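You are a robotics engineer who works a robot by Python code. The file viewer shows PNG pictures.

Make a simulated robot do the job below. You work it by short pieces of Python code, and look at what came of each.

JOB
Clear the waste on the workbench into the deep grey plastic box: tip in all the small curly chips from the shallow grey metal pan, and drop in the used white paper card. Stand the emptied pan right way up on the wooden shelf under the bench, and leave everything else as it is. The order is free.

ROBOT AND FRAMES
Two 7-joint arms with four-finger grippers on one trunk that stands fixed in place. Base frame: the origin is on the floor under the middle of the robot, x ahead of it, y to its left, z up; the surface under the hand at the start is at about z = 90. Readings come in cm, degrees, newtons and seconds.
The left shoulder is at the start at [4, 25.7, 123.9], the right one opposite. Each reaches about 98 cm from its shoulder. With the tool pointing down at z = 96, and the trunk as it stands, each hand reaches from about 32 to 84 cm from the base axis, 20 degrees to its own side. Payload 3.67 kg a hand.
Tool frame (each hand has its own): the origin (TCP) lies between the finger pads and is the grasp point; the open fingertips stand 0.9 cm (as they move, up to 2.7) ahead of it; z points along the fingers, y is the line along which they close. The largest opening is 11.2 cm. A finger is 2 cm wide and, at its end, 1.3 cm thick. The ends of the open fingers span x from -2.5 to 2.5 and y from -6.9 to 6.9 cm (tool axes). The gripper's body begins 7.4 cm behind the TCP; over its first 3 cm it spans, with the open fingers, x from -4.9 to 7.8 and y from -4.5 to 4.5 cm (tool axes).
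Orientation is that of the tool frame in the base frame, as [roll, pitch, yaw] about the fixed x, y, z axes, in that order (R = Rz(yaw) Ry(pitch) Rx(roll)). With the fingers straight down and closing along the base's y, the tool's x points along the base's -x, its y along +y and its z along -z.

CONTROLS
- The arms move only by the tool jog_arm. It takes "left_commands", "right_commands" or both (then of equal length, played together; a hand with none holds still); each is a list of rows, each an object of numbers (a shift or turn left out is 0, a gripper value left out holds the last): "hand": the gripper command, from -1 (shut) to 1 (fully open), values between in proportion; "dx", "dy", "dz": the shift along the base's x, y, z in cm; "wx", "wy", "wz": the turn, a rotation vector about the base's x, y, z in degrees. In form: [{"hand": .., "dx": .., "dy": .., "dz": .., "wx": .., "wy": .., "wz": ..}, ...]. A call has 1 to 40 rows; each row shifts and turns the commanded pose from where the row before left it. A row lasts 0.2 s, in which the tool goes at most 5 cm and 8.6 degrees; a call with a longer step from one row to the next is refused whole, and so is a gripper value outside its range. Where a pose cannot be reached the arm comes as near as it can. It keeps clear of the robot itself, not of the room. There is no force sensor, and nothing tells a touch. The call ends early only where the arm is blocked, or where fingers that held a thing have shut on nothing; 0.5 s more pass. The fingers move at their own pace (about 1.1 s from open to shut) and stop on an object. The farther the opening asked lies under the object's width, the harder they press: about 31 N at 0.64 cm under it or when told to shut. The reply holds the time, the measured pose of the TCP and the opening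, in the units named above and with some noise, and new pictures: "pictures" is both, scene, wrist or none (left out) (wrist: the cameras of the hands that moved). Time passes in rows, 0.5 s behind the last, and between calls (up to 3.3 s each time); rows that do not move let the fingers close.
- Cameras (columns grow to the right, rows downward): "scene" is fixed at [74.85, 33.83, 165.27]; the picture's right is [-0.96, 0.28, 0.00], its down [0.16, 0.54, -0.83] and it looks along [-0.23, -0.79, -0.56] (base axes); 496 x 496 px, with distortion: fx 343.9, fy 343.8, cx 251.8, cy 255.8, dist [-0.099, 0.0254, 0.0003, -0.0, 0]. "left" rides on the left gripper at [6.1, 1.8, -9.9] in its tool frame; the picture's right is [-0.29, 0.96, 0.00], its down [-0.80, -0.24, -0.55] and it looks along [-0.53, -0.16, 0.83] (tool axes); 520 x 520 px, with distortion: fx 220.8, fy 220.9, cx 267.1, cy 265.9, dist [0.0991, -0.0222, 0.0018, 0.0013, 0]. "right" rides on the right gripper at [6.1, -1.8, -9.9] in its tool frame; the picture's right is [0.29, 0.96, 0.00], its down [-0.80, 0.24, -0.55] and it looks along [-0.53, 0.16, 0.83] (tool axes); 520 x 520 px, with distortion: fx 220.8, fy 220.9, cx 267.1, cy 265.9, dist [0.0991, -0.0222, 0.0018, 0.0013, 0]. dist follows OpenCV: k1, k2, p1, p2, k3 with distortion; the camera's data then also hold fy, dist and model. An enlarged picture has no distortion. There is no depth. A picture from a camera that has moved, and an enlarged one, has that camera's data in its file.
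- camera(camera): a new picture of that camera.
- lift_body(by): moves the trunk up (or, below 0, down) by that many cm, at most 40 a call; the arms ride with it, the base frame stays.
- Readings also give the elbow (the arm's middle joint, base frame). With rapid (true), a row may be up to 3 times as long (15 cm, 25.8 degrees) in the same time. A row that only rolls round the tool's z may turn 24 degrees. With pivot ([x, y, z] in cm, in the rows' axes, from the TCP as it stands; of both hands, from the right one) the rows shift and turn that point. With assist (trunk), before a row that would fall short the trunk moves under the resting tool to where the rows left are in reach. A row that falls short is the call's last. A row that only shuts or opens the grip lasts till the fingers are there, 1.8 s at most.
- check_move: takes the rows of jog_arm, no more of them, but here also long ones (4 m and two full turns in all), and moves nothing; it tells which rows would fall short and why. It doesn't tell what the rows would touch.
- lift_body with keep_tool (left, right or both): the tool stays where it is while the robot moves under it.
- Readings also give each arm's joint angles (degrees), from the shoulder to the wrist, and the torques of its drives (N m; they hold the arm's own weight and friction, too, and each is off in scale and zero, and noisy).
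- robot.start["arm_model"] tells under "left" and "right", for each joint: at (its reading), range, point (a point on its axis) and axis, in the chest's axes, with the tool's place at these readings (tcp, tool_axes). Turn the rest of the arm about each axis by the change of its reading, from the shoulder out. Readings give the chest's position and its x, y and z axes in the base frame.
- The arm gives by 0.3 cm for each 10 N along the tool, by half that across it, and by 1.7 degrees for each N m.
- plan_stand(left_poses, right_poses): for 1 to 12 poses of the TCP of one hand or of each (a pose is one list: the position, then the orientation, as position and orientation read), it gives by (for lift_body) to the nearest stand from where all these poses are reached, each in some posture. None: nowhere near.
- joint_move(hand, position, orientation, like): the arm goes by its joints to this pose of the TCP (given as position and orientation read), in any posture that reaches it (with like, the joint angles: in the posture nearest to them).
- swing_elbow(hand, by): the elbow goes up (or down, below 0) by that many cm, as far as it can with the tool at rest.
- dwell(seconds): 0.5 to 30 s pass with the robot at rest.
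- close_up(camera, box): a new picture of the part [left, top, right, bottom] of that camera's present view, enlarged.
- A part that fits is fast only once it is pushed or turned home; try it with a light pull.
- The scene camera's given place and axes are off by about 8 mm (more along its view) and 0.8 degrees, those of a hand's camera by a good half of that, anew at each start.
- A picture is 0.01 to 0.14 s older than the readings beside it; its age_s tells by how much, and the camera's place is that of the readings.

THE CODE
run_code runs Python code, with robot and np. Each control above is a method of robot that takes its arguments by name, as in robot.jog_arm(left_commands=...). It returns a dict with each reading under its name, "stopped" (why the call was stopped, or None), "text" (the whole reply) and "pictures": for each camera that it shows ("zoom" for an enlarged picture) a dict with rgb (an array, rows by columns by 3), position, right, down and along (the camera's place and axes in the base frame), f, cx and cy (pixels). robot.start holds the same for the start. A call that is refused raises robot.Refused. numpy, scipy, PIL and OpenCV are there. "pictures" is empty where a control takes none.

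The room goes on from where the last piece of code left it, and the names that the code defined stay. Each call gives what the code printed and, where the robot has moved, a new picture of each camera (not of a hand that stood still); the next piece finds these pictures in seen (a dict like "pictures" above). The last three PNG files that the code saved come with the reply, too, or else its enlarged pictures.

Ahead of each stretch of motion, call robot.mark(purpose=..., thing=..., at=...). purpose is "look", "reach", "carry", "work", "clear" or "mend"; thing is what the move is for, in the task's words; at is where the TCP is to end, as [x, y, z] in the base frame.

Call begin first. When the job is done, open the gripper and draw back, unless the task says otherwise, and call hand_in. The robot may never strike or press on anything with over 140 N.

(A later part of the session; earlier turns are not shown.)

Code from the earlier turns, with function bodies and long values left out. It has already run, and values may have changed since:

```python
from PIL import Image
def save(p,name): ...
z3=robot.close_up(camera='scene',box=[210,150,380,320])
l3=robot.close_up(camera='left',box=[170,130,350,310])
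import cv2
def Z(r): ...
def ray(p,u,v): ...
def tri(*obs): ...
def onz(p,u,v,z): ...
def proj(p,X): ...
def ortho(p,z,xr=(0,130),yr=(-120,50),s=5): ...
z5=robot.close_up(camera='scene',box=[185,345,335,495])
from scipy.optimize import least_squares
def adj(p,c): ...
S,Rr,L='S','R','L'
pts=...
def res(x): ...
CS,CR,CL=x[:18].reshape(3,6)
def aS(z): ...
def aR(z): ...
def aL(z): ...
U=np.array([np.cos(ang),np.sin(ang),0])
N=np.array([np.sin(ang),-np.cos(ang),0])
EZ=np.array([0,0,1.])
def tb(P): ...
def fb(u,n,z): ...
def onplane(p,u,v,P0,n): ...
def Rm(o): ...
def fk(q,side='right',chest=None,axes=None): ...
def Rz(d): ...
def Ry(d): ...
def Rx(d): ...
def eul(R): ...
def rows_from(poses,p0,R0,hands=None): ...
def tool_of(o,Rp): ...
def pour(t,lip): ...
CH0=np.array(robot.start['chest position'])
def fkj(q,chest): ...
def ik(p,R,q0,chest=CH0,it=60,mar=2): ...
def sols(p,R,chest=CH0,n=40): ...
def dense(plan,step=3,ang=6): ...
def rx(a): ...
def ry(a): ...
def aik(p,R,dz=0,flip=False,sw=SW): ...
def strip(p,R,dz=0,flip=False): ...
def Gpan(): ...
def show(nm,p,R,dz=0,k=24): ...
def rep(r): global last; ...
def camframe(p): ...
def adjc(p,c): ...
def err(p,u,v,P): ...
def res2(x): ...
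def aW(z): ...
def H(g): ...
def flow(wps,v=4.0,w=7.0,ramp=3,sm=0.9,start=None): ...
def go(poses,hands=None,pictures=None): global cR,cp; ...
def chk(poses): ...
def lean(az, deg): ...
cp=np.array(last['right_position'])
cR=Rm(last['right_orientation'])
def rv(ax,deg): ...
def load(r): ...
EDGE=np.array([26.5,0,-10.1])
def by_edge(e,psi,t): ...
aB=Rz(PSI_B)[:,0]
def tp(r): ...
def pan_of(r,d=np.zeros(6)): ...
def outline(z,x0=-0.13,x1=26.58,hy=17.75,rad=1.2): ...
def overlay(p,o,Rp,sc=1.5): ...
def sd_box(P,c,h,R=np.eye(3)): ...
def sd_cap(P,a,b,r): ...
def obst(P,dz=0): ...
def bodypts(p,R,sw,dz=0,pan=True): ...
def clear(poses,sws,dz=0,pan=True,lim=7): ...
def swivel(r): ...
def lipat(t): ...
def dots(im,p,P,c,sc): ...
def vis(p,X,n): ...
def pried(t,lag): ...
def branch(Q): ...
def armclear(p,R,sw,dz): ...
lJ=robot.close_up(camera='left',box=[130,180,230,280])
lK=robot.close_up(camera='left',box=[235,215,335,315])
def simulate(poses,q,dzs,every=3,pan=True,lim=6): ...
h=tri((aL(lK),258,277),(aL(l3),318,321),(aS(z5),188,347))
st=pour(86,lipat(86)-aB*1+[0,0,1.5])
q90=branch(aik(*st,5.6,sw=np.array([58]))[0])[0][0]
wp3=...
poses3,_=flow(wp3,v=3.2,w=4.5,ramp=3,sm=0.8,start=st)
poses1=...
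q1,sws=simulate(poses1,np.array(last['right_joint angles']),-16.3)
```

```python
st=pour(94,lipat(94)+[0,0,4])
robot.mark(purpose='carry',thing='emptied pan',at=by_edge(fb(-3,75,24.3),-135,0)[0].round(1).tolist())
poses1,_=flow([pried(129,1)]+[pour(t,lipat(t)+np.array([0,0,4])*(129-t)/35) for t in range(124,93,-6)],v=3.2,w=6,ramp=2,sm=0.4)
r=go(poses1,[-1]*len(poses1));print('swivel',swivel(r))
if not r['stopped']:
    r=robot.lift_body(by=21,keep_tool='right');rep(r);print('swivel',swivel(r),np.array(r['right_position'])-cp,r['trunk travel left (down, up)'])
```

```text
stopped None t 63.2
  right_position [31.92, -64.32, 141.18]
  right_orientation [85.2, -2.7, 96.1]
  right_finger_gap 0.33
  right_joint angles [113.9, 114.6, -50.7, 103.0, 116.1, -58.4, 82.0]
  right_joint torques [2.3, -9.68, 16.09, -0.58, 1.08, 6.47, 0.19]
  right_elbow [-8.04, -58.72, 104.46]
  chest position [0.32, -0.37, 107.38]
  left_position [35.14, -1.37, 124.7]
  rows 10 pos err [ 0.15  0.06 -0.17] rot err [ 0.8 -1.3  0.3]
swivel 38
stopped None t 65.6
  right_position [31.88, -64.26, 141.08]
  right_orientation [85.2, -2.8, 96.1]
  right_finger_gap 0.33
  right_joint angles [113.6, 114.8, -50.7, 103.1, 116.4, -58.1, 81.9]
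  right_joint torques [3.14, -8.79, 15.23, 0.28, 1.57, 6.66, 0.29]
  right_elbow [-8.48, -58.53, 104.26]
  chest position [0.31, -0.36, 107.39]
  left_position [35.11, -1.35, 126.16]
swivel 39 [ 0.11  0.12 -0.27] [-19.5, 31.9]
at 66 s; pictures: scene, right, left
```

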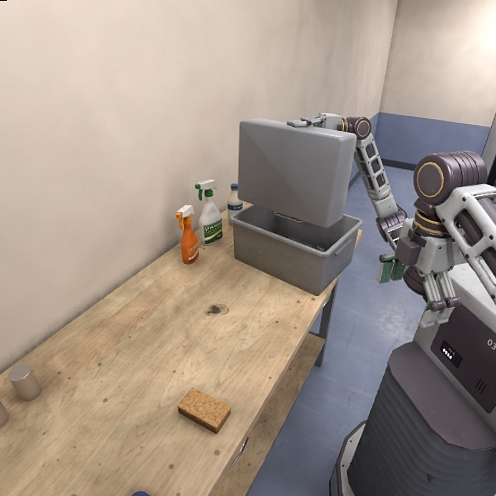

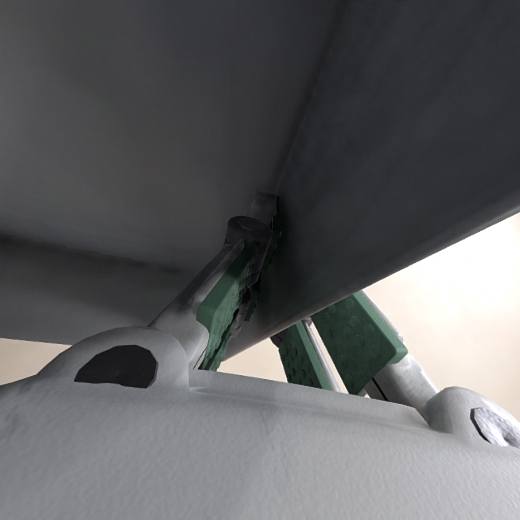

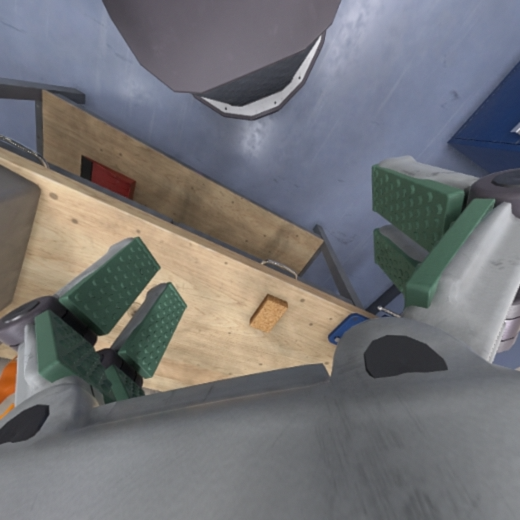

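```python
print(last['text'])
```

```text
t: 65.6
left_position: [35.11, -1.35, 126.16]
left_orientation: [179.9, -0.1, -180.0]
left_finger_gap: 11.2
left_joint angles: [126.8, 18.5, -70.5, 90.1, -50.5, 116.3, -92.4]
left_joint torques: [15.95, 3.04, 12.25, -5.64, 0.11, 0.04, 0.0]
left_elbow: [30.65, 33.69, 129.07]
right_position: [31.88, -64.26, 141.08]
right_orientation: [85.2, -2.8, 96.1]
right_finger_gap: 0.33
right_joint angles: [113.6, 114.8, -50.7, 103.1, 116.4, -58.1, 81.9]
right_joint torques: [3.14, -8.79, 15.23, 0.28, 1.57, 6.66, 0.29]
right_elbow: [-8.48, -58.53, 104.26]
right hand out of reach, approached as far as the arm can: row 1
trunk travel left (down, up): [-19.5, 31.9]
chest position: [0.31, -0.36, 107.39]
chest axes: [[1.0, 0.0, -0.003], [0.0, 1.0, 0.0035], [0.003, -0.0035, 1.0]]
at 66 s; pictures: none, as the robot has not moved
```

```python
BY=20;dz=last['chest position'][2]+BY-CH0[2]
st=(np.array(last['right_position'])+[0,0,BY],cR)
o,Rp=pan_of(last);print(tb(o+Rp@EDGE))
for name,w0 in {'direct':[by_edge(fb(0,66,123),-141,76),by_edge(fb(10,62,114),-139,68)],'down first':[by_edge(fb(-6,67,120),-142,80),by_edge(fb(8,63,113.5),-139,68)]}.items():
    print(name)
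    poses3,_=flow(w0+wp3[2:],v=3.2,w=4.5,ramp=3,sm=0.8,start=st)
    q3,sws=simulate(poses3,np.array(last['right_joint angles']),dz,every=4)
```

```text
[-14.36  69.32 115.29]
direct
 0 [-22.  68. 161.] [113. 114. -51. 103. 116. -59.  82.] 0.0 sw 39 elb [-47.  36. 125.] wr [-39.  54. 160.]
 4 [-13.  67. 156.] [108. 114. -53. 113. 110. -55.  87.] 0.0 sw 50 elb [-47.  36. 126.] wr [-30.  54. 158.]
 8 [ -1.  66. 151.] [101. 106. -53. 121.  97. -54.  98.] 0.0 sw 63 elb [-45.  40. 128.] wr [-19.  53. 155.]
12 [  9.  64. 144.] [ 95.  97. -55. 128.  81. -55. 112.] 0.0 sw 74 elb [-41.  45. 129.] wr [ -8.  51. 151.]
16 [ 18.  59. 137.] [ 90.  84. -59. 134.  63. -59. 126.] 0.0 sw 81 elb [-35.  50. 129.] wr [  1.  47. 145.]
20 [ 27.  52. 131.] [ 86.  69. -65. 137.  45. -68. 140.] 0.0 sw 83 elb [-27.  54. 128.] wr [  9.  41. 139.]
24 [ 34.  43. 127.] [ 85.  48. -73. 135.  30. -81. 151.] 0.0 sw 83 elb [-14.  56. 126.] wr [ 17.  32. 135.]
28 [ 42.  33. 124.] [ 86.  25. -79. 126.  24. -92. 157.] 0.0 sw 83 elb [ -0.  53. 126.] wr [ 24.  22. 132.]
32 [ 47.  27. 118.] [ 84.  11. -86. 116.  19. -95. 161.] 0.0 sw 83 elb [  7.  48. 124.] wr [ 30.  15. 127.]
36 [ 49.  26. 106.] [ 77.   8. -96. 108.  13. -88. 165.] 0.0 sw 83 elb [  8.  46. 119.] wr [ 33.  15. 116.]
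40 [51. 26. 96.] [  71.    5. -102.   97.    9.  -82.  168.] 0.0 sw 82 elb [  8.  44. 115.] wr [ 35.  15. 107.]
41 [51. 26. 95.] [  70.    4. -102.   96.    8.  -82.  168.] 0.0 sw 82 elb [  8.  44. 115.] wr [ 35.  15. 106.]
  joint margin 4 at 41 {'fore-lhand': (3.6, 23), 'wrist-lhand': (2.1, 23), 'hand-lhand': (3.4, 23), 'pan-top': (4.5, 34), 'pan-dhandle': (5.3, 41)}
down first
 0 [-22.  68. 161.] [113. 115. -51. 103. 116. -59.  81.] 0.0 sw 39 elb [-47.  36. 125.] wr [-39.  54. 159.]
 4 [-15.  67. 154.] [111. 119. -58. 115. 113. -53.  83.] 0.0 sw 52 elb [-48.  34. 124.] wr [-32.  54. 155.]
 8 [ -5.  66. 146.] [104. 117. -62. 126. 102. -46.  92.] 0.0 sw 66 elb [-48.  35. 126.] wr [-22.  53. 150.]
12 [  7.  64. 142.] [ 96. 102. -59. 131.  82. -50. 110.] 0.0 sw 76 elb [-44.  42. 129.] wr [-10.  52. 148.]
16 [ 18.  60. 137.] [ 91.  87. -61. 134.  64. -57. 126.] 0.0 sw 81 elb [-37.  49. 129.] wr [  1.  48. 144.]
20 [ 26.  52. 131.] [ 88.  69. -67. 137.  46. -67. 140.] 0.0 sw 84 elb [-27.  54. 128.] wr [  9.  41. 139.]
24 [ 34.  43. 127.] [ 86.  48. -74. 135.  31. -80. 152.] 0.0 sw 84 elb [-14.  56. 127.] wr [ 17.  32. 135.]
28 [ 41.  33. 124.] [ 87.  26. -80. 127.  24. -92. 158.] 0.0 sw 84 elb [ -1.  53. 126.] wr [ 24.  22. 132.]
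32 [ 47.  27. 119.] [ 85.  11. -86. 116.  20. -94. 162.] 0.0 sw 84 elb [  7.  48. 124.] wr [ 30.  15. 127.]
36 [ 49.  26. 106.] [ 78.   8. -96. 108.  13. -88. 166.] 0.0 sw 84 elb [  8.  47. 120.] wr [ 33.  15. 116.]
40 [51. 26. 96.] [  72.    5. -103.   97.    9.  -82.  169.] 0.0 sw 84 elb [  8.  44. 116.] wr [ 35.  15. 107.]
41 [51. 26. 95.] [  71.    4. -103.   96.    9.  -82.  169.] 0.0 sw 84 elb [  9.  44. 115.] wr [ 35.  15. 106.]
  joint margin 3 at 41 {'fore-lhand': (3.6, 24), 'wrist-lhand': (2.1, 24), 'hand-lhand': (3.4, 24), 'pan-top': (4.5, 35), 'pan-dhandle': (5.3, 41)}
at 66 s; pictures: none, as the robot has not moved
```

```python
r=robot.lift_body(by=20);rep(r);print('swivel',swivel(r),r['trunk travel left (down, up)'],r['left_joint angles'])
print([l for l in r['text'].split('\n') if 'reach' in l or 'command' in l])
print(np.array(r['right_position'])-cp)
```

```text
stopped None t 68.6
  right_position [32.12, -64.42, 160.85]
  right_orientation [85.5, -2.6, 96.1]
  right_finger_gap 0.33
  right_joint angles [112.6, 114.6, -49.8, 102.7, 116.6, -58.2, 81.8]
  right_joint torques [3.37, -9.14, 15.91, -0.27, 1.22, 6.48, 0.17]
  right_elbow [-7.96, -58.62, 124.31]
  chest position [0.42, -0.4, 127.01]
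  left_position [35.15, -1.46, 145.93]
swivel 39 [-39.5, 11.9] [127.4, 18.6, -70.9, 89.9, -50.1, 116.2, -92.7]
[]
[ 0.35 -0.04 19.5 ]
at 69 s; pictures: scene, right, left
```

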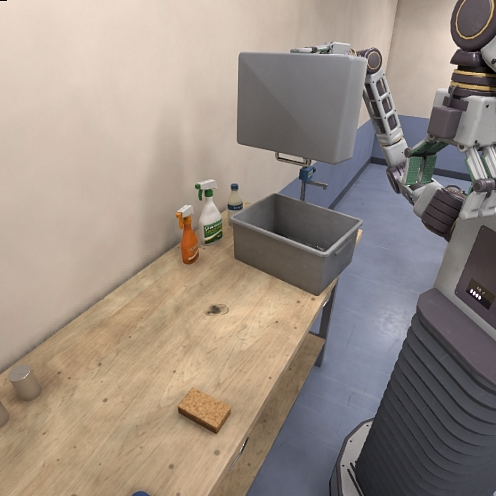

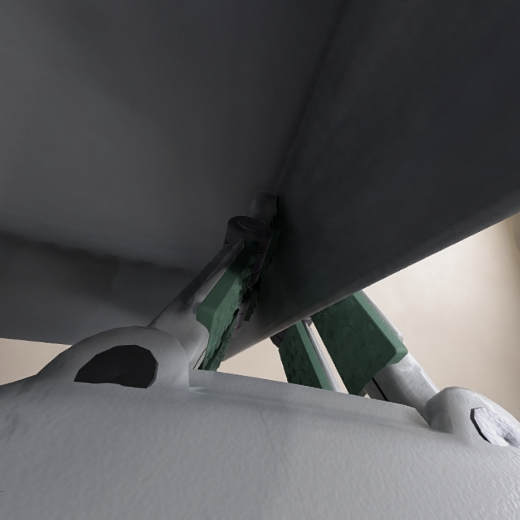

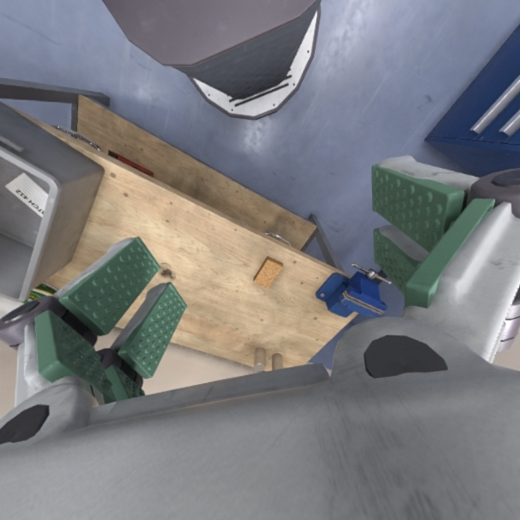

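```python
cp=np.array(last['right_position']);cR=Rm(last['right_orientation'])
lL=robot.close_up(camera='left',box=[0,130,150,280])
zN=robot.close_up(camera='scene',box=[210,150,380,320])
a=np.asarray(Z(z3)['rgb']).astype(float);b=np.asarray(Z(zN)['rgb']).astype(float)
Image.fromarray(np.hstack([a,b,np.clip(128+2*(b-a),0,255)]).astype(np.uint8)).save('d.png');save(Z(lL),'e.png')
dz=last['chest position'][2]-CH0[2]
wpA=[by_edge(fb(0,66,123),-141,76),by_edge(fb(10,62,113),-139,68),by_edge(fb(21,55,102),-136,67),by_edge(fb(32,42,98),-135,67),by_edge(fb(40,26.5,96),-135,65),by_edge(fb(40,26.5,86),-135,60),by_edge(fb(40,26.5,70),-135,54)]
poses3,_=flow(wpA,v=3.4,w=4.5,ramp=3,sm=0.8)
q3,sws=simulate(poses3,np.array(last['right_joint angles']),dz,every=4)
chk(poses3[:40])
```

```text
0 [-22.  68. 160.] [112. 114. -51. 103. 116. -58.  81.] 0.0 sw 40 elb [-47.  36. 124.] wr [-39.  54. 159.]
 4 [-12.  67. 156.] [107. 113. -53. 114. 110. -54.  88.] 0.0 sw 51 elb [-47.  36. 126.] wr [-30.  54. 157.]
 8 [ -0.  66. 150.] [ 99. 105. -52. 122.  95. -54. 100.] 0.0 sw 65 elb [-45.  41. 128.] wr [-17.  53. 155.]
12 [ 11.  63. 143.] [ 92.  95. -55. 129.  78. -55. 114.] 0.0 sw 76 elb [-41.  45. 129.] wr [ -7.  51. 149.]
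16 [ 20.  59. 134.] [ 86.  83. -61. 135.  57. -58. 130.] 0.0 sw 82 elb [-35.  50. 128.] wr [  3.  47. 142.]
20 [ 29.  52. 128.] [ 82.  66. -67. 137.  37. -67. 144.] 0.0 sw 83 elb [-25.  55. 126.] wr [ 11.  40. 135.]
24 [ 37.  41. 125.] [ 82.  42. -74. 133.  25. -83. 153.] 0.0 sw 81 elb [-10.  56. 124.] wr [ 19.  30. 132.]
28 [ 44.  30. 123.] [ 84.  18. -80. 123.  20. -95. 158.] 0.0 sw 81 elb [  3.  51. 124.] wr [ 26.  19. 131.]
32 [ 48.  26. 113.] [ 79.  10. -89. 113.  15. -93. 161.] 0.0 sw 81 elb [  7.  48. 121.] wr [ 31.  15. 123.]
36 [ 50.  26. 100.] [ 72.   7. -98. 102.   9. -85. 165.] 0.0 sw 80 elb [  8.  45. 116.] wr [ 34.  15. 111.]
39 [51. 26. 95.] [  69.    5. -101.   97.    7.  -82.  166.] 0.0 sw 80 elb [  8.  44. 114.] wr [ 35.  15. 106.]
  joint margin 6 at 39 {'fore-lhand': (5.0, 23), 'wrist-lhand': (3.5, 23), 'hand-lhand': (4.8, 23), 'pan-top': (4.5, 32), 'pan-dhandle': (5.3, 39), 'pan-cork': (5.9, 26)}
40 every row is in reach
at 69 s; pictures: scene, d.png, e.png
```

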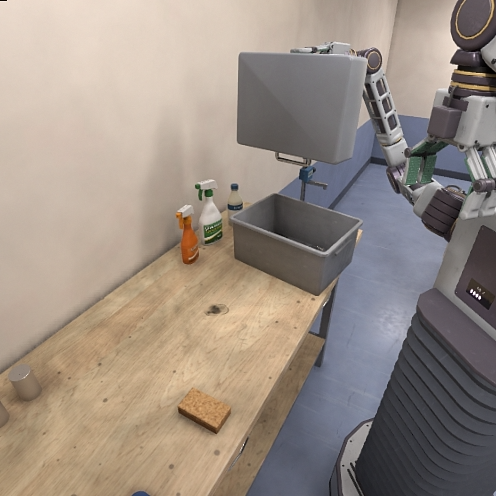

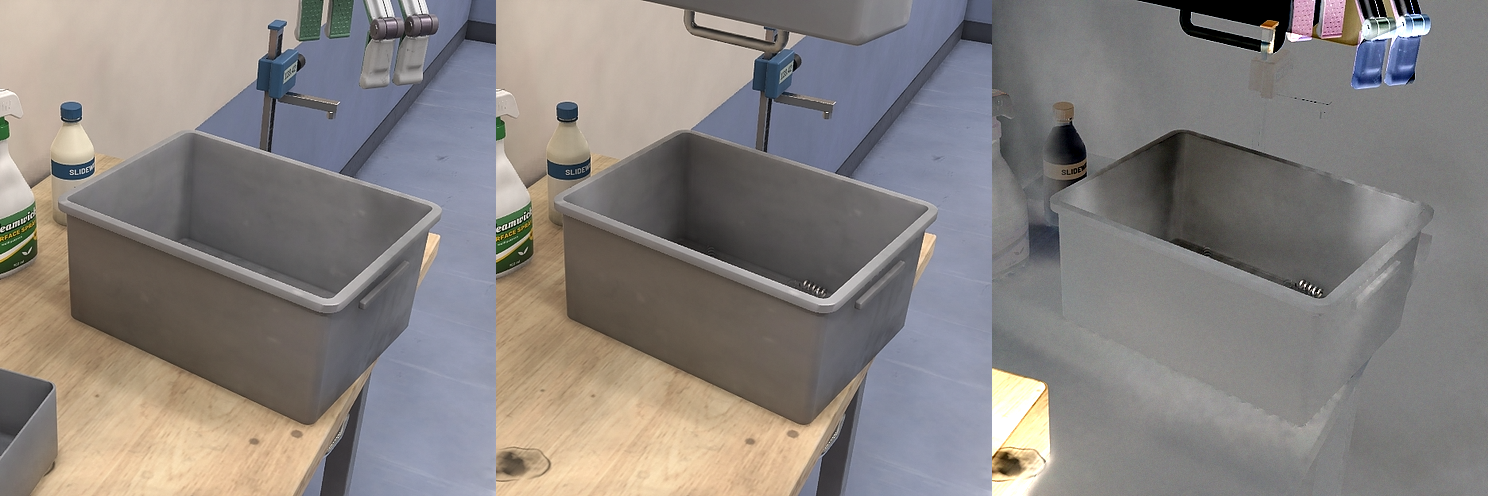

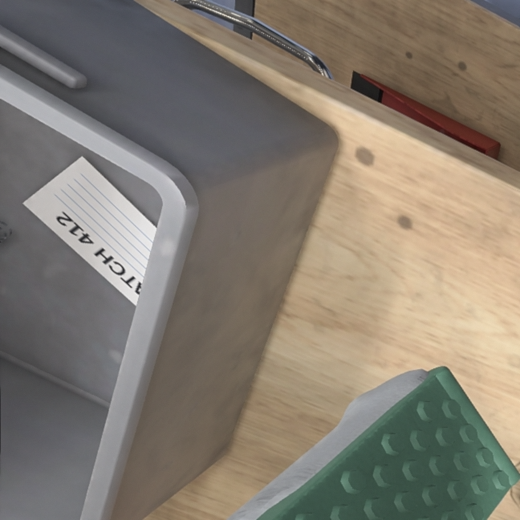

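```python
poses,_=flow(wpA[:3],v=3.6,w=5,ramp=3,sm=0.8)
r=go(poses,[-1]*len(poses));print('swivel',swivel(r))
lM=robot.close_up(camera='left',box=[20,140,240,360])
```

```text
stopped None t 73.7
  right_position [56.77, -20.61, 128.91]
  right_orientation [109.9, 10.8, 106.0]
  right_finger_gap 0.33
  right_joint angles [83.2, 74.0, -66.3, 138.2, 42.3, -61.3, 141.1]
  right_joint torques [26.54, -0.59, 22.25, -2.76, -5.26, 2.4, -0.17]
  right_elbow [16.5, -58.51, 127.22]
  chest position [0.64, -0.21, 127.32]
  left_position [35.28, -1.24, 146.12]
  rows 20 pos err [-0.38  0.14  0.13] rot err [ 0.5 -0.1  0. ]
swivel 84
at 74 s; pictures: scene, right, 136_zoom.png
```

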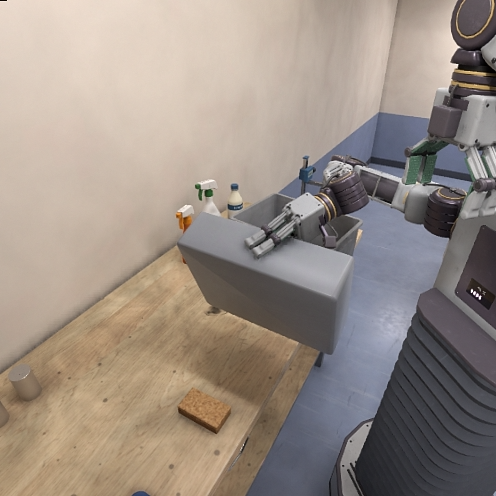

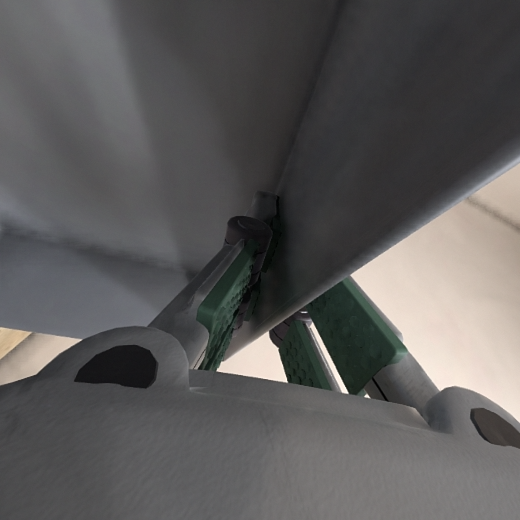

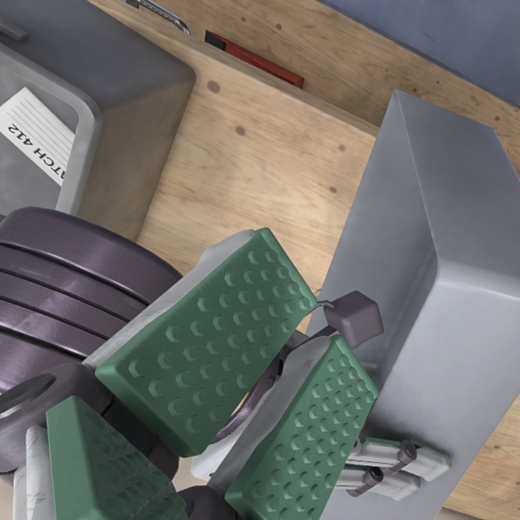

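```python
DRAWN=53.3
wpB=[by_edge(fb(32,42,98),-135,67),by_edge(fb(40,26.5,96),-135,65),by_edge(fb(41,26.5,86),-135,62),by_edge(fb(43,26.5,69.5),-135,55)]
posesB,_=flow(wpB,v=3.2,w=4.5,ramp=3,sm=0.8)
qB,sws=simulate(posesB,np.array(last['right_joint angles']),3.5,every=6);chk(posesB)
for sw0 in (45,):
    qs=aik(*posesB[-1],3.5,sw=np.array([sw0]))[0][0]
    dzs=np.linspace(3.5,-35.5,14);simulate([(posesB[-1][0]+[0,0,d-3.5],posesB[-1][1]) for d in dzs],qs,dzs,every=20)
    st=(posesB[-1][0]-[0,0,39],posesB[-1][1])
    for mid in [(36,50),(24,50)]:
        wpC=[by_edge(fb(*mid,29.5),-135,50),by_edge(fb(10,73,28),-135,46),by_edge(fb(1,75,26),-135,44)]
        posesC,_=flow(wpC,v=3.2,w=4.5,ramp=3,sm=1.5,start=st)
        qC,sws=simulate(posesC+[by_edge(fb(1,75,24.3),-135,t) for t in range(40,-1,-5)],qs,-35.5,every=4)
```

```text
0 [ 26.  55. 129.] [ 83.  72. -67. 137.  41. -62. 141.] 0.0 sw 84 elb [-29.  54. 127.] wr [  9.  43. 136.]
 6 [ 36.  42. 125.] [ 82.  44. -74. 134.  26. -81. 152.] 0.0 sw 82 elb [-12.  56. 125.] wr [ 19.  31. 133.]
12 [ 45.  28. 122.] [ 84.  14. -82. 120.  19. -96. 160.] 0.0 sw 82 elb [  6.  49. 124.] wr [ 28.  16. 130.]
18 [ 50.  26. 105.] [ 75.   7. -95. 105.  10. -87. 165.] 0.0 sw 81 elb [  8.  46. 118.] wr [ 34.  15. 115.]
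23 [53. 26. 95.] [  69.    2. -101.   91.    7.  -79.  167.] 0.0 sw 81 elb [  9.  43. 114.] wr [ 37.  15. 106.]
  joint margin 5 at 23 {'fore-lhand': (5.2, 5), 'wrist-lhand': (3.7, 5), 'hand-lhand': (5.0, 5), 'pan-top': (4.5, 15), 'pan-dhandle': (5.3, 23), 'pan-vise': (3.7, 23), 'pan-cork': (5.8, 9)}
24 every row is in reach
 0 [53. 26. 95.] [ 42.   1. -76.  91. -15. -77. 142.] 0.0 sw 45 elb [  3.  36. 102.] wr [ 37.  15. 106.]
13 [53. 26. 56.] [ 42.   1. -76.  91. -15. -77. 142.] 0.0 sw 45 elb [ 3. 36. 63.] wr [37. 15. 67.]
  joint margin 24 at 0 {'upper-column': (2.8, 0), 'fore-column': (4.7, 0), 'pan-top': (4.5, 0), 'pan-dhandle': (5.3, 5), 'pan-vise': (3.7, 0)}
 0 [53. 27. 56.] [ 42.   2. -76.  91. -15. -77. 142.] 0.0 sw 45 elb [ 3. 37. 63.] wr [37. 16. 67.]
 4 [51. 37. 55.] [ 44.  13. -72.  95.  -8. -71. 138.] 0.0 sw 50 elb [-1. 42. 64.] wr [36. 26. 66.]
 8 [48. 49. 54.] [ 45.  24. -67.  95.   1. -62. 132.] 0.0 sw 57 elb [-6. 47. 66.] wr [33. 38. 66.]
12 [39. 58. 53.] [ 44.  40. -65. 100.   9. -54. 128.] 0.0 sw 65 elb [-15.  50.  68.] wr [25. 47. 66.]
16 [30. 67. 52.] [ 42.  55. -63. 102.  17. -43. 124.] 0.0 sw 76 elb [-23.  52.  72.] wr [16. 56. 65.]
20 [20. 74. 50.] [ 39.  68. -64. 100.  25. -31. 119.] 0.0 sw 88 elb [-30.  51.  77.] wr [ 7. 63. 64.]
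24 [17. 75. 46.] [ 39.  67. -66.  96.  27. -30. 115.] 0.0 sw 91 elb [-29.  51.  77.] wr [ 5. 64. 61.]
28 [24. 75. 39.] [ 49.  48. -74.  78.  33. -49.  99.] 0.0 sw 83 elb [-18.  52.  72.] wr [17. 64. 57.]
32 [28. 75. 30.] [ 53.  23. -80.  44.  35. -56.  86.] 0.0 sw 81 elb [-4. 48. 69.] wr [28. 64. 50.]
  joint margin 25 at 0 {'upper-box': (4.1, 23), 'upper-top': (1.3, 23), 'upper-drawer': (-4.8, 27), 'upper-dhandle': (-4.4, 21), 'upper-column': (3.1, 0), 'fore-top': (3.2, 23), 'fore-drawer': (-5.5, 20), 'fore-dhandle': (-3.4, 21), 'fore-column': (5.0, 0), 'wrist-drawer': (1.4, 15), 'hand-drawer': (2.7, 15), 'fing-shelf': (2.3, 32), 'pan-shelf': (0.0, 24)}
 0 [53. 27. 56.] [ 42.   2. -76.  92. -15. -77. 142.] 0.0 sw 45 elb [ 3. 37. 63.] wr [37. 16. 67.]
 4 [47. 36. 55.] [ 41.  17. -73. 104. -10. -75. 139.] 0.0 sw 50 elb [-4. 43. 63.] wr [31. 24. 66.]
 8 [39. 46. 54.] [ 39.  35. -69. 112.  -2. -67. 136.] 0.0 sw 58 elb [-14.  48.  66.] wr [24. 35. 66.]
12 [33. 57. 53.] [ 39.  50. -65. 112.   7. -54. 133.] 0.0 sw 70 elb [-21.  51.  70.] wr [18. 46. 66.]
16 [27. 68. 52.] [ 41.  61. -64. 105.  18. -40. 126.] 0.0 sw 81 elb [-26.  52.  74.] wr [13. 57. 65.]
20 [18. 74. 49.] [ 40.  70. -66. 101.  25. -28. 120.] 0.0 sw 92 elb [-31.  51.  78.] wr [ 5. 63. 63.]
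24 [19. 75. 44.] [ 44.  63. -71.  93.  29. -35. 111.] 0.0 sw 89 elb [-27.  52.  76.] wr [ 8. 64. 60.]
28 [25. 75. 37.] [ 51.  43. -77.  72.  34. -51.  97.] 0.0 sw 83 elb [-15.  52.  71.] wr [20. 64. 56.]
31 [28. 75. 30.] [ 54.  23. -81.  44.  36. -56.  86.] 0.0 sw 82 elb [-4. 48. 69.] wr [28. 64. 50.]
  joint margin 25 at 0 {'upper-box': (3.7, 22), 'upper-top': (0.9, 22), 'upper-drawer': (-5.2, 26), 'upper-dhandle': (-4.7, 20), 'upper-column': (3.2, 0), 'fore-top': (2.7, 22), 'fore-drawer': (-5.8, 22), 'fore-dhandle': (-3.7, 20), 'fore-column': (4.9, 0), 'wrist-drawer': (1.4, 15), 'hand-drawer': (2.7, 15), 'fing-shelf': (2.3, 31), 'pan-shelf': (0.0, 23)}
at 74 s; pictures: scene
```

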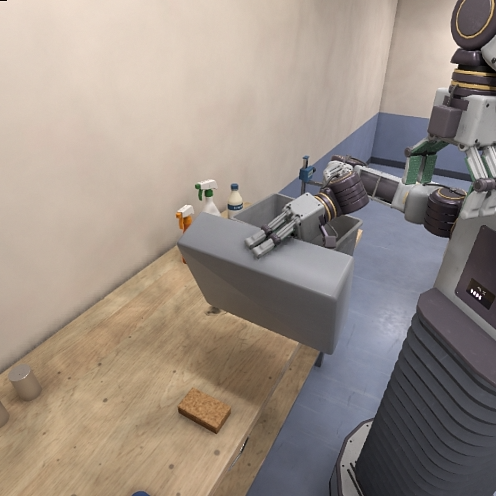

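```python
wpB=[by_edge(fb(32,42,98),-135,67),by_edge(fb(40,26.3,96),-135,65),by_edge(fb(41,26.3,86),-135,62),by_edge(fb(42,26.5,68),-135,54)]
posesB,_=flow(wpB,v=3.2,w=4.5,ramp=3,sm=0.8)
r=go(posesB,[-1]*len(posesB));print('swivel',swivel(r),tb(r['right_elbow']))
lN=robot.close_up(camera='left',box=[170,60,390,280])
zO=robot.close_up(camera='scene',box=[260,260,496,496])
```

```text
stopped None t 79.0
  right_position [55.75, 18.85, 93.12]
  right_orientation [121.2, 16.8, 110.1]
  right_finger_gap 0.33
  right_joint angles [51.3, 3.3, -87.0, 91.8, -8.2, -79.4, 152.8]
  right_joint torques [30.9, -9.19, 18.43, 15.25, -4.86, 0.3, -0.33]
  right_elbow [31.54, -24.4, 105.62]
  chest position [0.71, 0.07, 127.48]
  left_position [35.2, -1.01, 145.98]
  rows 24 pos err [-0.21  0.37  0.1 ] rot err [ 0.6 -0.8  0.4]
swivel 58 [  5.05  39.56 105.62]
at 79 s; pictures: scene, right, left, 141_zoom.png, 142_zoom.png
```

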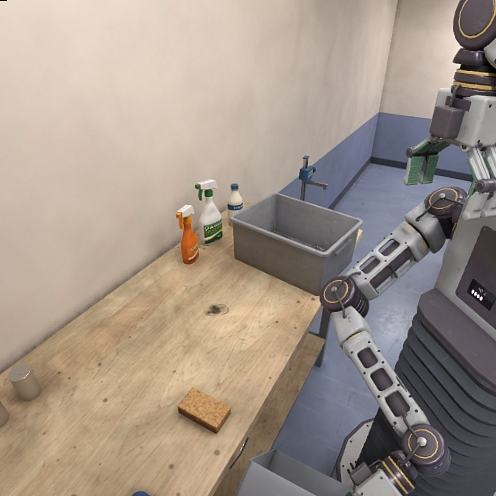

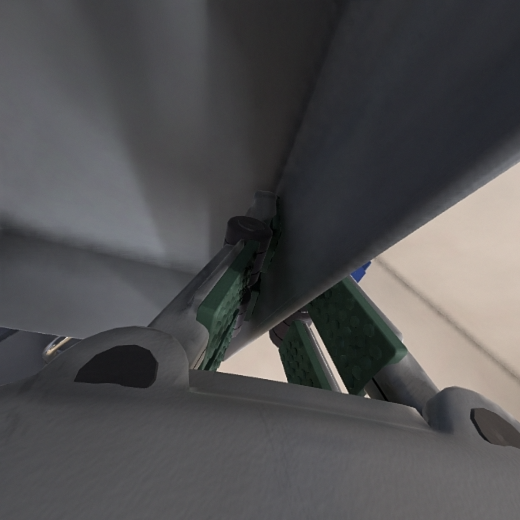

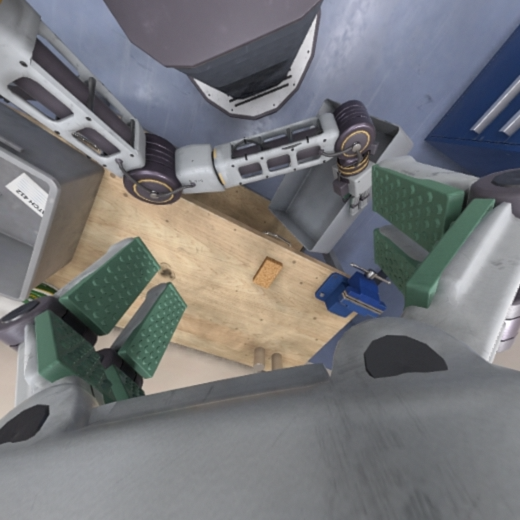

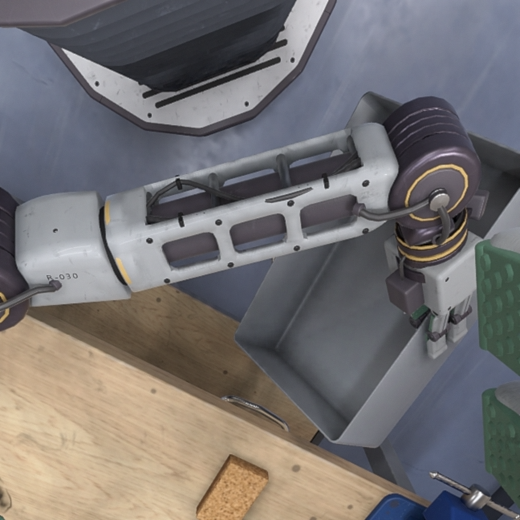

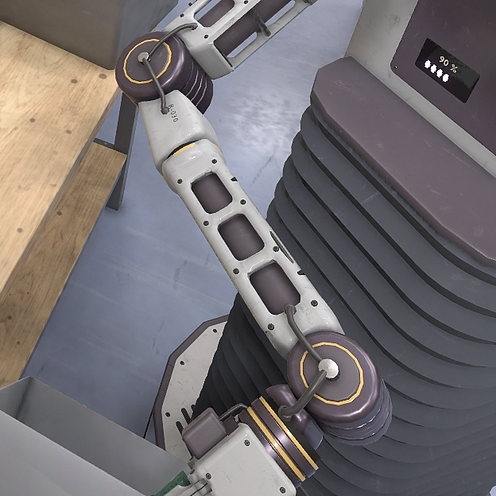

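```python
lO=robot.close_up(camera='left',box=[105,115,205,215])
ch=np.array(last['chest position']);p,R,P,J=fkj(np.array(last['right_joint angles']),ch);ax=J[3:,3]/30;el=np.array(last['right_elbow']);ax6=J[3:,5]/30
def cyl(c,ax,r,h):
    e1=np.cross(ax,[1,0,0]);e1/=np.linalg.norm(e1);e2=np.cross(ax,e1)
    return np.array([c+s*h*ax+r*(np.cos(t)*e1+np.sin(t)*e2) for s in(1,-1) for t in np.linspace(0,6.283,60)])
C=cyl(el,ax,4.3,5.6);print('max n',(C@N).max(),tb(ax))
pt,Rt=tp(last);C6=cyl(pt-22.15*Rt[:,2],ax6,4.0,5.2)
im=np.asarray(Z(lO)['rgb']).astype(np.uint8).copy();dots(im,aL(lO),C,(255,0,0),1);Image.fromarray(im).save('d.png')
im=np.asarray(Z(zO)['rgb']).astype(np.uint8).copy();dots(im,aS(zO),np.vstack([C,C6]),(255,0,0),1);Image.fromarray(im).save('e.png')
im=np.asarray(Z(lN)['rgb']).astype(np.uint8).copy();dots(im,aL(lN),C6,(255,0,0),1);Image.fromarray(im).save('f.png')
```

```text
max n 46.000175917877016 [0.4  0.48 0.78]
at 79 s; pictures: d.png, e.png, f.png
```

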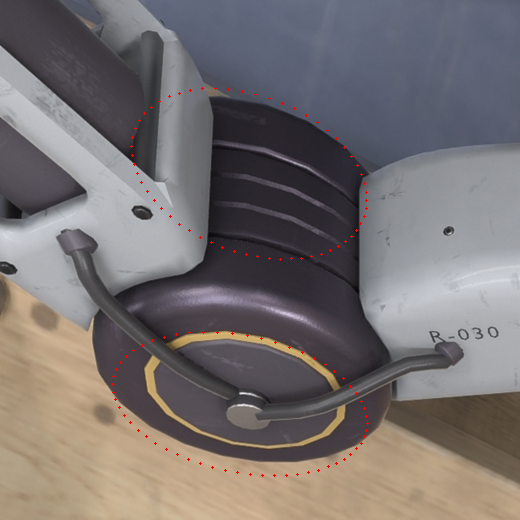

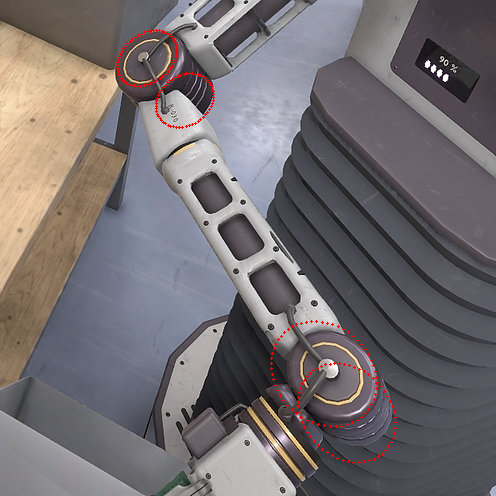

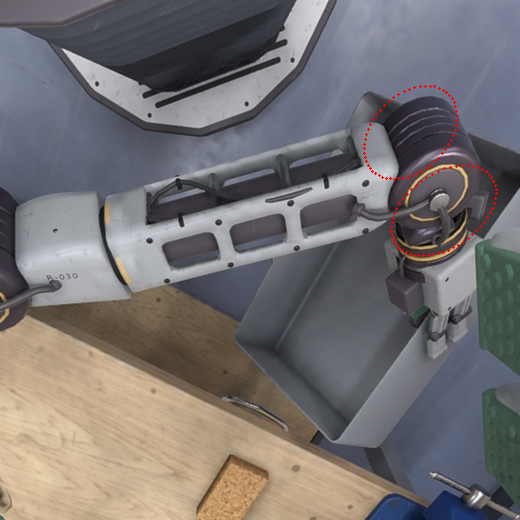

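```python
print(last['trunk travel left (down, up)'])
r=robot.lift_body(by=-38.5);rep(r);print('swivel',swivel(r),tb(r['right_elbow']),r['trunk travel left (down, up)'])
print([l for l in r['text'].split('\n') if 'reach' in l or 'command' in l])
print(np.array(r['right_position'])-cp)
lP=robot.close_up(camera='left',box=[0,50,360,410])
```

```text
[-39.5, 11.9]
stopped None t 84.1
  right_position [55.58, 18.71, 54.85]
  right_orientation [122.1, 17.1, 109.9]
  right_finger_gap 0.33
  right_joint angles [51.2, 2.9, -86.3, 91.5, -7.5, -79.9, 151.7]
  right_joint torques [31.35, -9.88, 18.32, 14.82, -4.88, 0.6, -0.28]
  right_elbow [31.62, -23.94, 66.87]
  chest position [0.32, -0.04, 88.9]
  left_position [35.07, -1.01, 107.78]
swivel 58 [ 5.43 39.29 66.87] [-1.0, 50.4]
[]
[ -0.38   0.23 -38.17]
at 84 s; pictures: scene, right, left, 146_zoom.png
```

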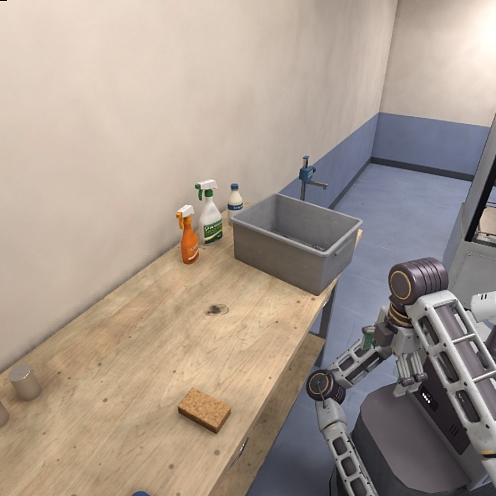

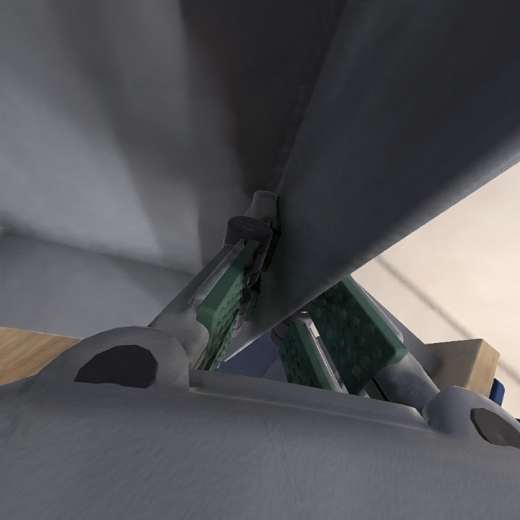

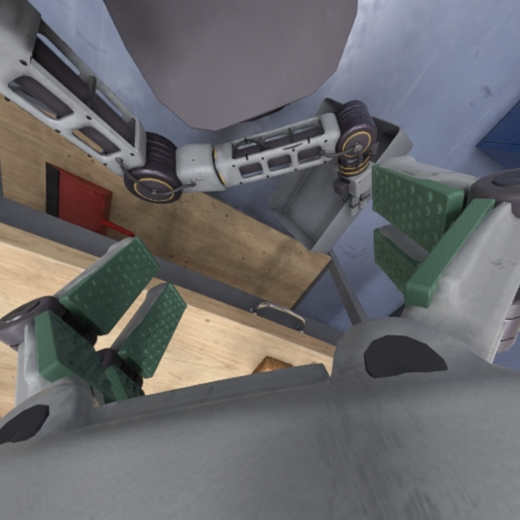

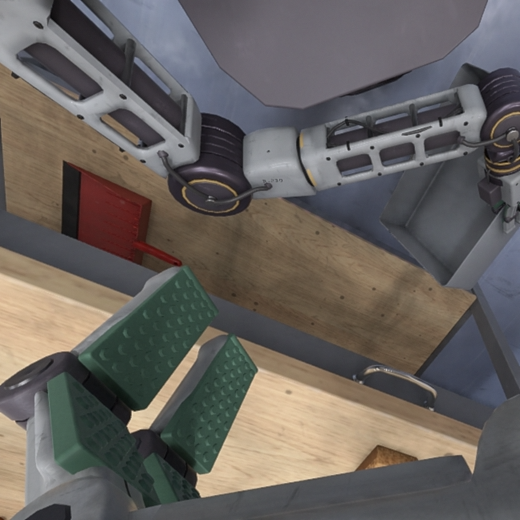

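```python
cp=np.array(last['right_position']);cR=Rm(last['right_orientation'])
lQ=robot.close_up(camera='left',box=[90,185,220,315]);lR=robot.close_up(camera='left',box=[210,215,340,345])
Lq=adj(seen['left'],CL)
def ortho_b(p,z,ur=(-60,80),nr=(45,110),s=8):
    us=np.arange(ur[1],ur[0],-1/s);ns=np.arange(nr[1],nr[0],-1/s);Uu,Nn=np.meshgrid(us,ns)
    P=Uu[...,None]*U+Nn[...,None]*N+z*EZ-p['position']
    a=P@p['along'];x=P@p['right']/a;y=P@p['down']/a;r2=x*x+y*y
    k1,k2,p1,p2,k3=p['dist'];sc=1+k1*r2+k2*r2*r2;x,y=x*sc+2*p1*x*y+p2*(r2+2*x*x),y*sc+p1*(r2+2*y*y)+2*p2*x*y
    u=p['cx']+p['f']*x;v=p['cy']+p['f']*y;u[(a<=0)|(r2>2.8)]=-10
    im=cv2.remap(np.asarray(p['rgb']).astype(np.uint8),u.astype(np.float32),v.astype(np.float32),cv2.INTER_CUBIC)
    for gu in range(ur[0],ur[1],10):
        for gn in range(50,nr[1],10):
            c=(int((ur[1]-gu)*s),int((nr[1]-gn)*s));cv2.circle(im,c,2,(0,255,255),-1);cv2.putText(im,f'{gu},{gn}',c,0,0.35,(255,255,0),1)
    return im
Image.fromarray(ortho_b(Lq,24.3)).save('d.png');save(Z(lQ),'e.png');save(Z(lR),'f.png')
```

```text
at 84 s; pictures: d.png, e.png, f.png
```

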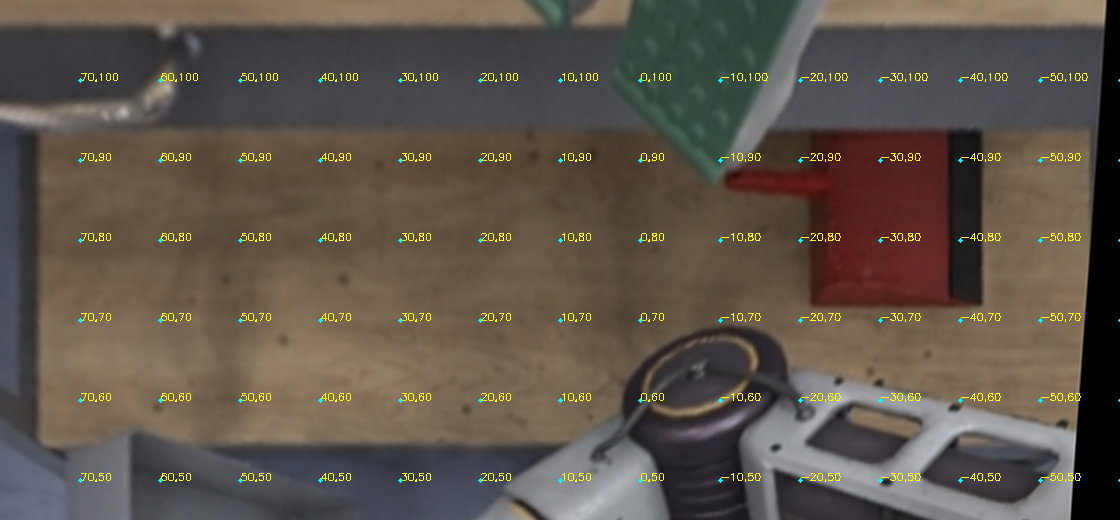

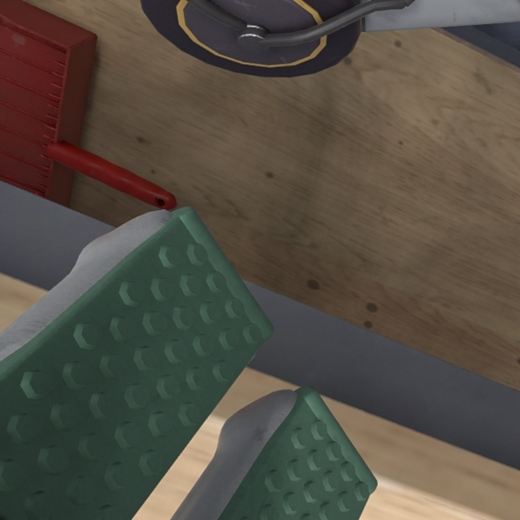

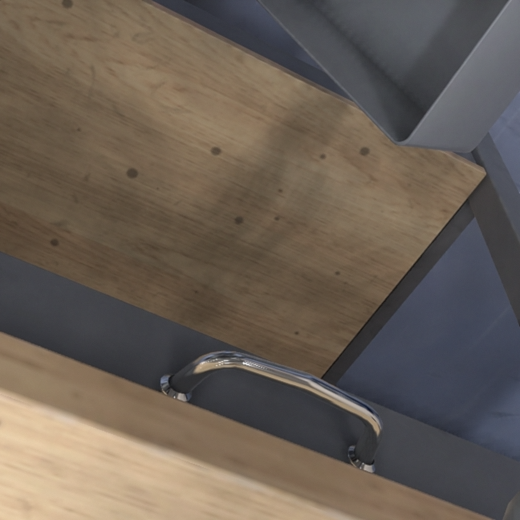

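```python
def line2(obs):
    A=[];b=[]
    for p,u,v in obs:
        o,d=ray(p,u,v);o2=np.array([o@N,o[2]]);d2=np.array([d@N,d[2]]);nn=np.array([-d2[1],d2[0]])/np.linalg.norm(d2);A.append(nn);b.append(nn@o2)
    x=np.linalg.lstsq(np.array(A),np.array(b),rcond=None)[0];return x,np.array(A)@x-b
print('drawer edge',line2([(aL(lJ),247,233),(aL(lJ),519,349),(aL(lK),0,183),(aL(lQ),519,388),(aL(lQ),0,180),(aL(lR),0,250)]))
print('handle root',tb(onz(aL(lR),176,388,80.2)))
for f in (aL,Z):
  print('shelf',[tb(tri((f(lR),*a),(f(lK),*b),(f(l3),*c))[0]) for a,b,c in [((486,174),(463,138),(430,283)),((365,151),(324,114),(360,270)),((216,151),(154,114),(274,270))]])
print('dustpan handle',[tb(onz(aL(lQ),176,203,z)) for z in (26,29,32)])
print('drawer edge by right cam',[tb(onplane(aW(seen['right']),*q,fb(0,53.6,0),N)) for q in [(400,330),(430,345)]])
zP=robot.close_up(camera='scene',box=[190,366,320,496]);lS=robot.close_up(camera='left',box=[170,170,270,270])
wR=robot.close_up(camera='right',box=[200,290,310,400])
```

```text
drawer edge (array([54.45, 74.  ]), array([-0.13,  0.22, -0.1 ,  0.08, -0.05, -0.02]))
handle root [35.86 54.07 80.2 ]
shelf [array([75.03, 54.48, 25.07]), array([61.41, 59.79, 22.68]), array([45.42, 68.35, 22.74])]
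shelf [array([75.51, 55.18, 24.82]), array([61.9 , 60.6 , 22.18]), array([45.83, 69.31, 22.08])]
dustpan handle [array([-9.69, 86.26, 26.  ]), array([-8.69, 84.1 , 29.  ]), array([-7.69, 81.92, 32.  ])]
drawer edge by right cam [array([77.3 , 53.6 , 76.59]), array([79.5 , 53.6 , 82.21])]
at 84 s; pictures: 150_zoom.png, 151_zoom.png, 152_zoom.png
```

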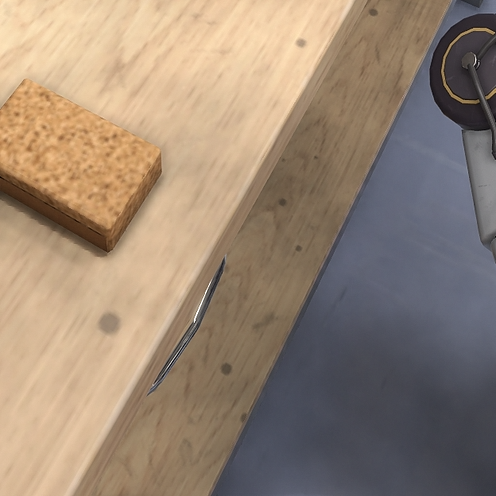

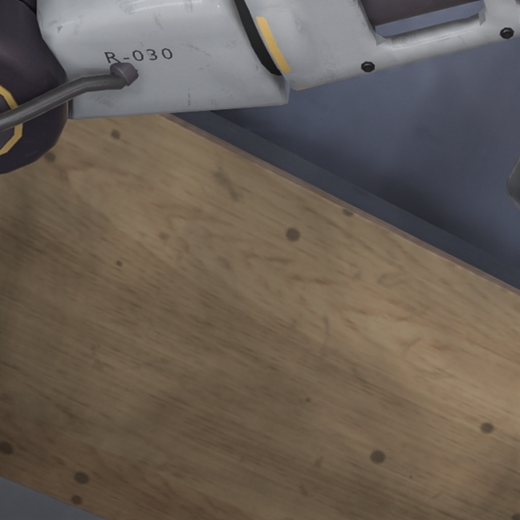

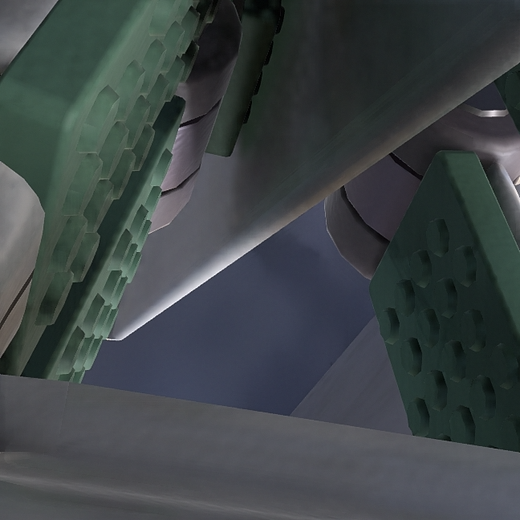

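```python
for a,b in [((226,369),(293,234)),((245,416),(347,212)),((298,248),(116,133)),((282,203),(50,157))]:
    t=tri((aS(zP),*a),(aL(lS),*b));print(tb(t[0]),t[1])
pts2=dict(pts)
pts2['s2']=(pts['s2'][0]+[(S,zP,226,369),(L,lS,293,234)],'shelf')
pts2['s5']=(pts['s5'][0]+[(S,zP,298,248),(L,lS,116,133),(L,lJ,371,29)],'shelf')
pts2['s4']=(pts['s4'][0]+[(S,zP,282,203),(L,lS,50,157),(L,lJ,313,48)],'shelf')
pts2['s6']=([(L,lR,365,151),(L,lK,324,114),(L,l3,360,270)],'shelf')
pts2['s7']=([(L,lR,216,151),(L,lK,154,114),(L,l3,274,270)],'shelf')
pts=pts2;names=list(pts)
x0=np.r_[np.zeros(18),93.5,100,90,24,np.ravel([tri(*[(Z(z),u,v) for _,z,u,v in pts[n][0]])[0] for n in names])]
sol2=least_squares(res,x0);print(sol2.cost,sol2.x[:18].reshape(3,6).round(2),sol2.x[18:22].round(2))
print('sd',np.sqrt(np.diag(np.linalg.inv(sol2.jac.T@sol2.jac))[18:22]))
lT=robot.close_up(camera='left',box=[250,85,430,265]);Image.fromarray(overlay(aL(lT),*pan_of(last),sc=2)).save('d.png')
o,Rp=pan_of(last);print(tb(o+Rp@EDGE),eul(Rp))
```

```text
[21.96 59.16 23.83] [0.06, 0.06]
[25.16 55.08 24.26] [0.04, 0.04]
[ 6.24 58.19 23.66] [0.11, 0.11]
[ 2.23 62.42 23.77] [0.0, 0.0]
25.781465488987166 [[ 0.19  0.84  0.32 -0.29  0.78  0.35]
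 [-0.14 -0.12 -0.01 -0.    0.1  -0.25]
 [ 0.09 -0.1  -0.    0.2   0.53  0.06]] [ 93.26 100.03  90.    24.  ]
sd [0.28 0.32 0.29 0.43]
[41.92 26.08 29.81] [   0.07   54.06 -134.99]
at 84 s; pictures: d.png
```

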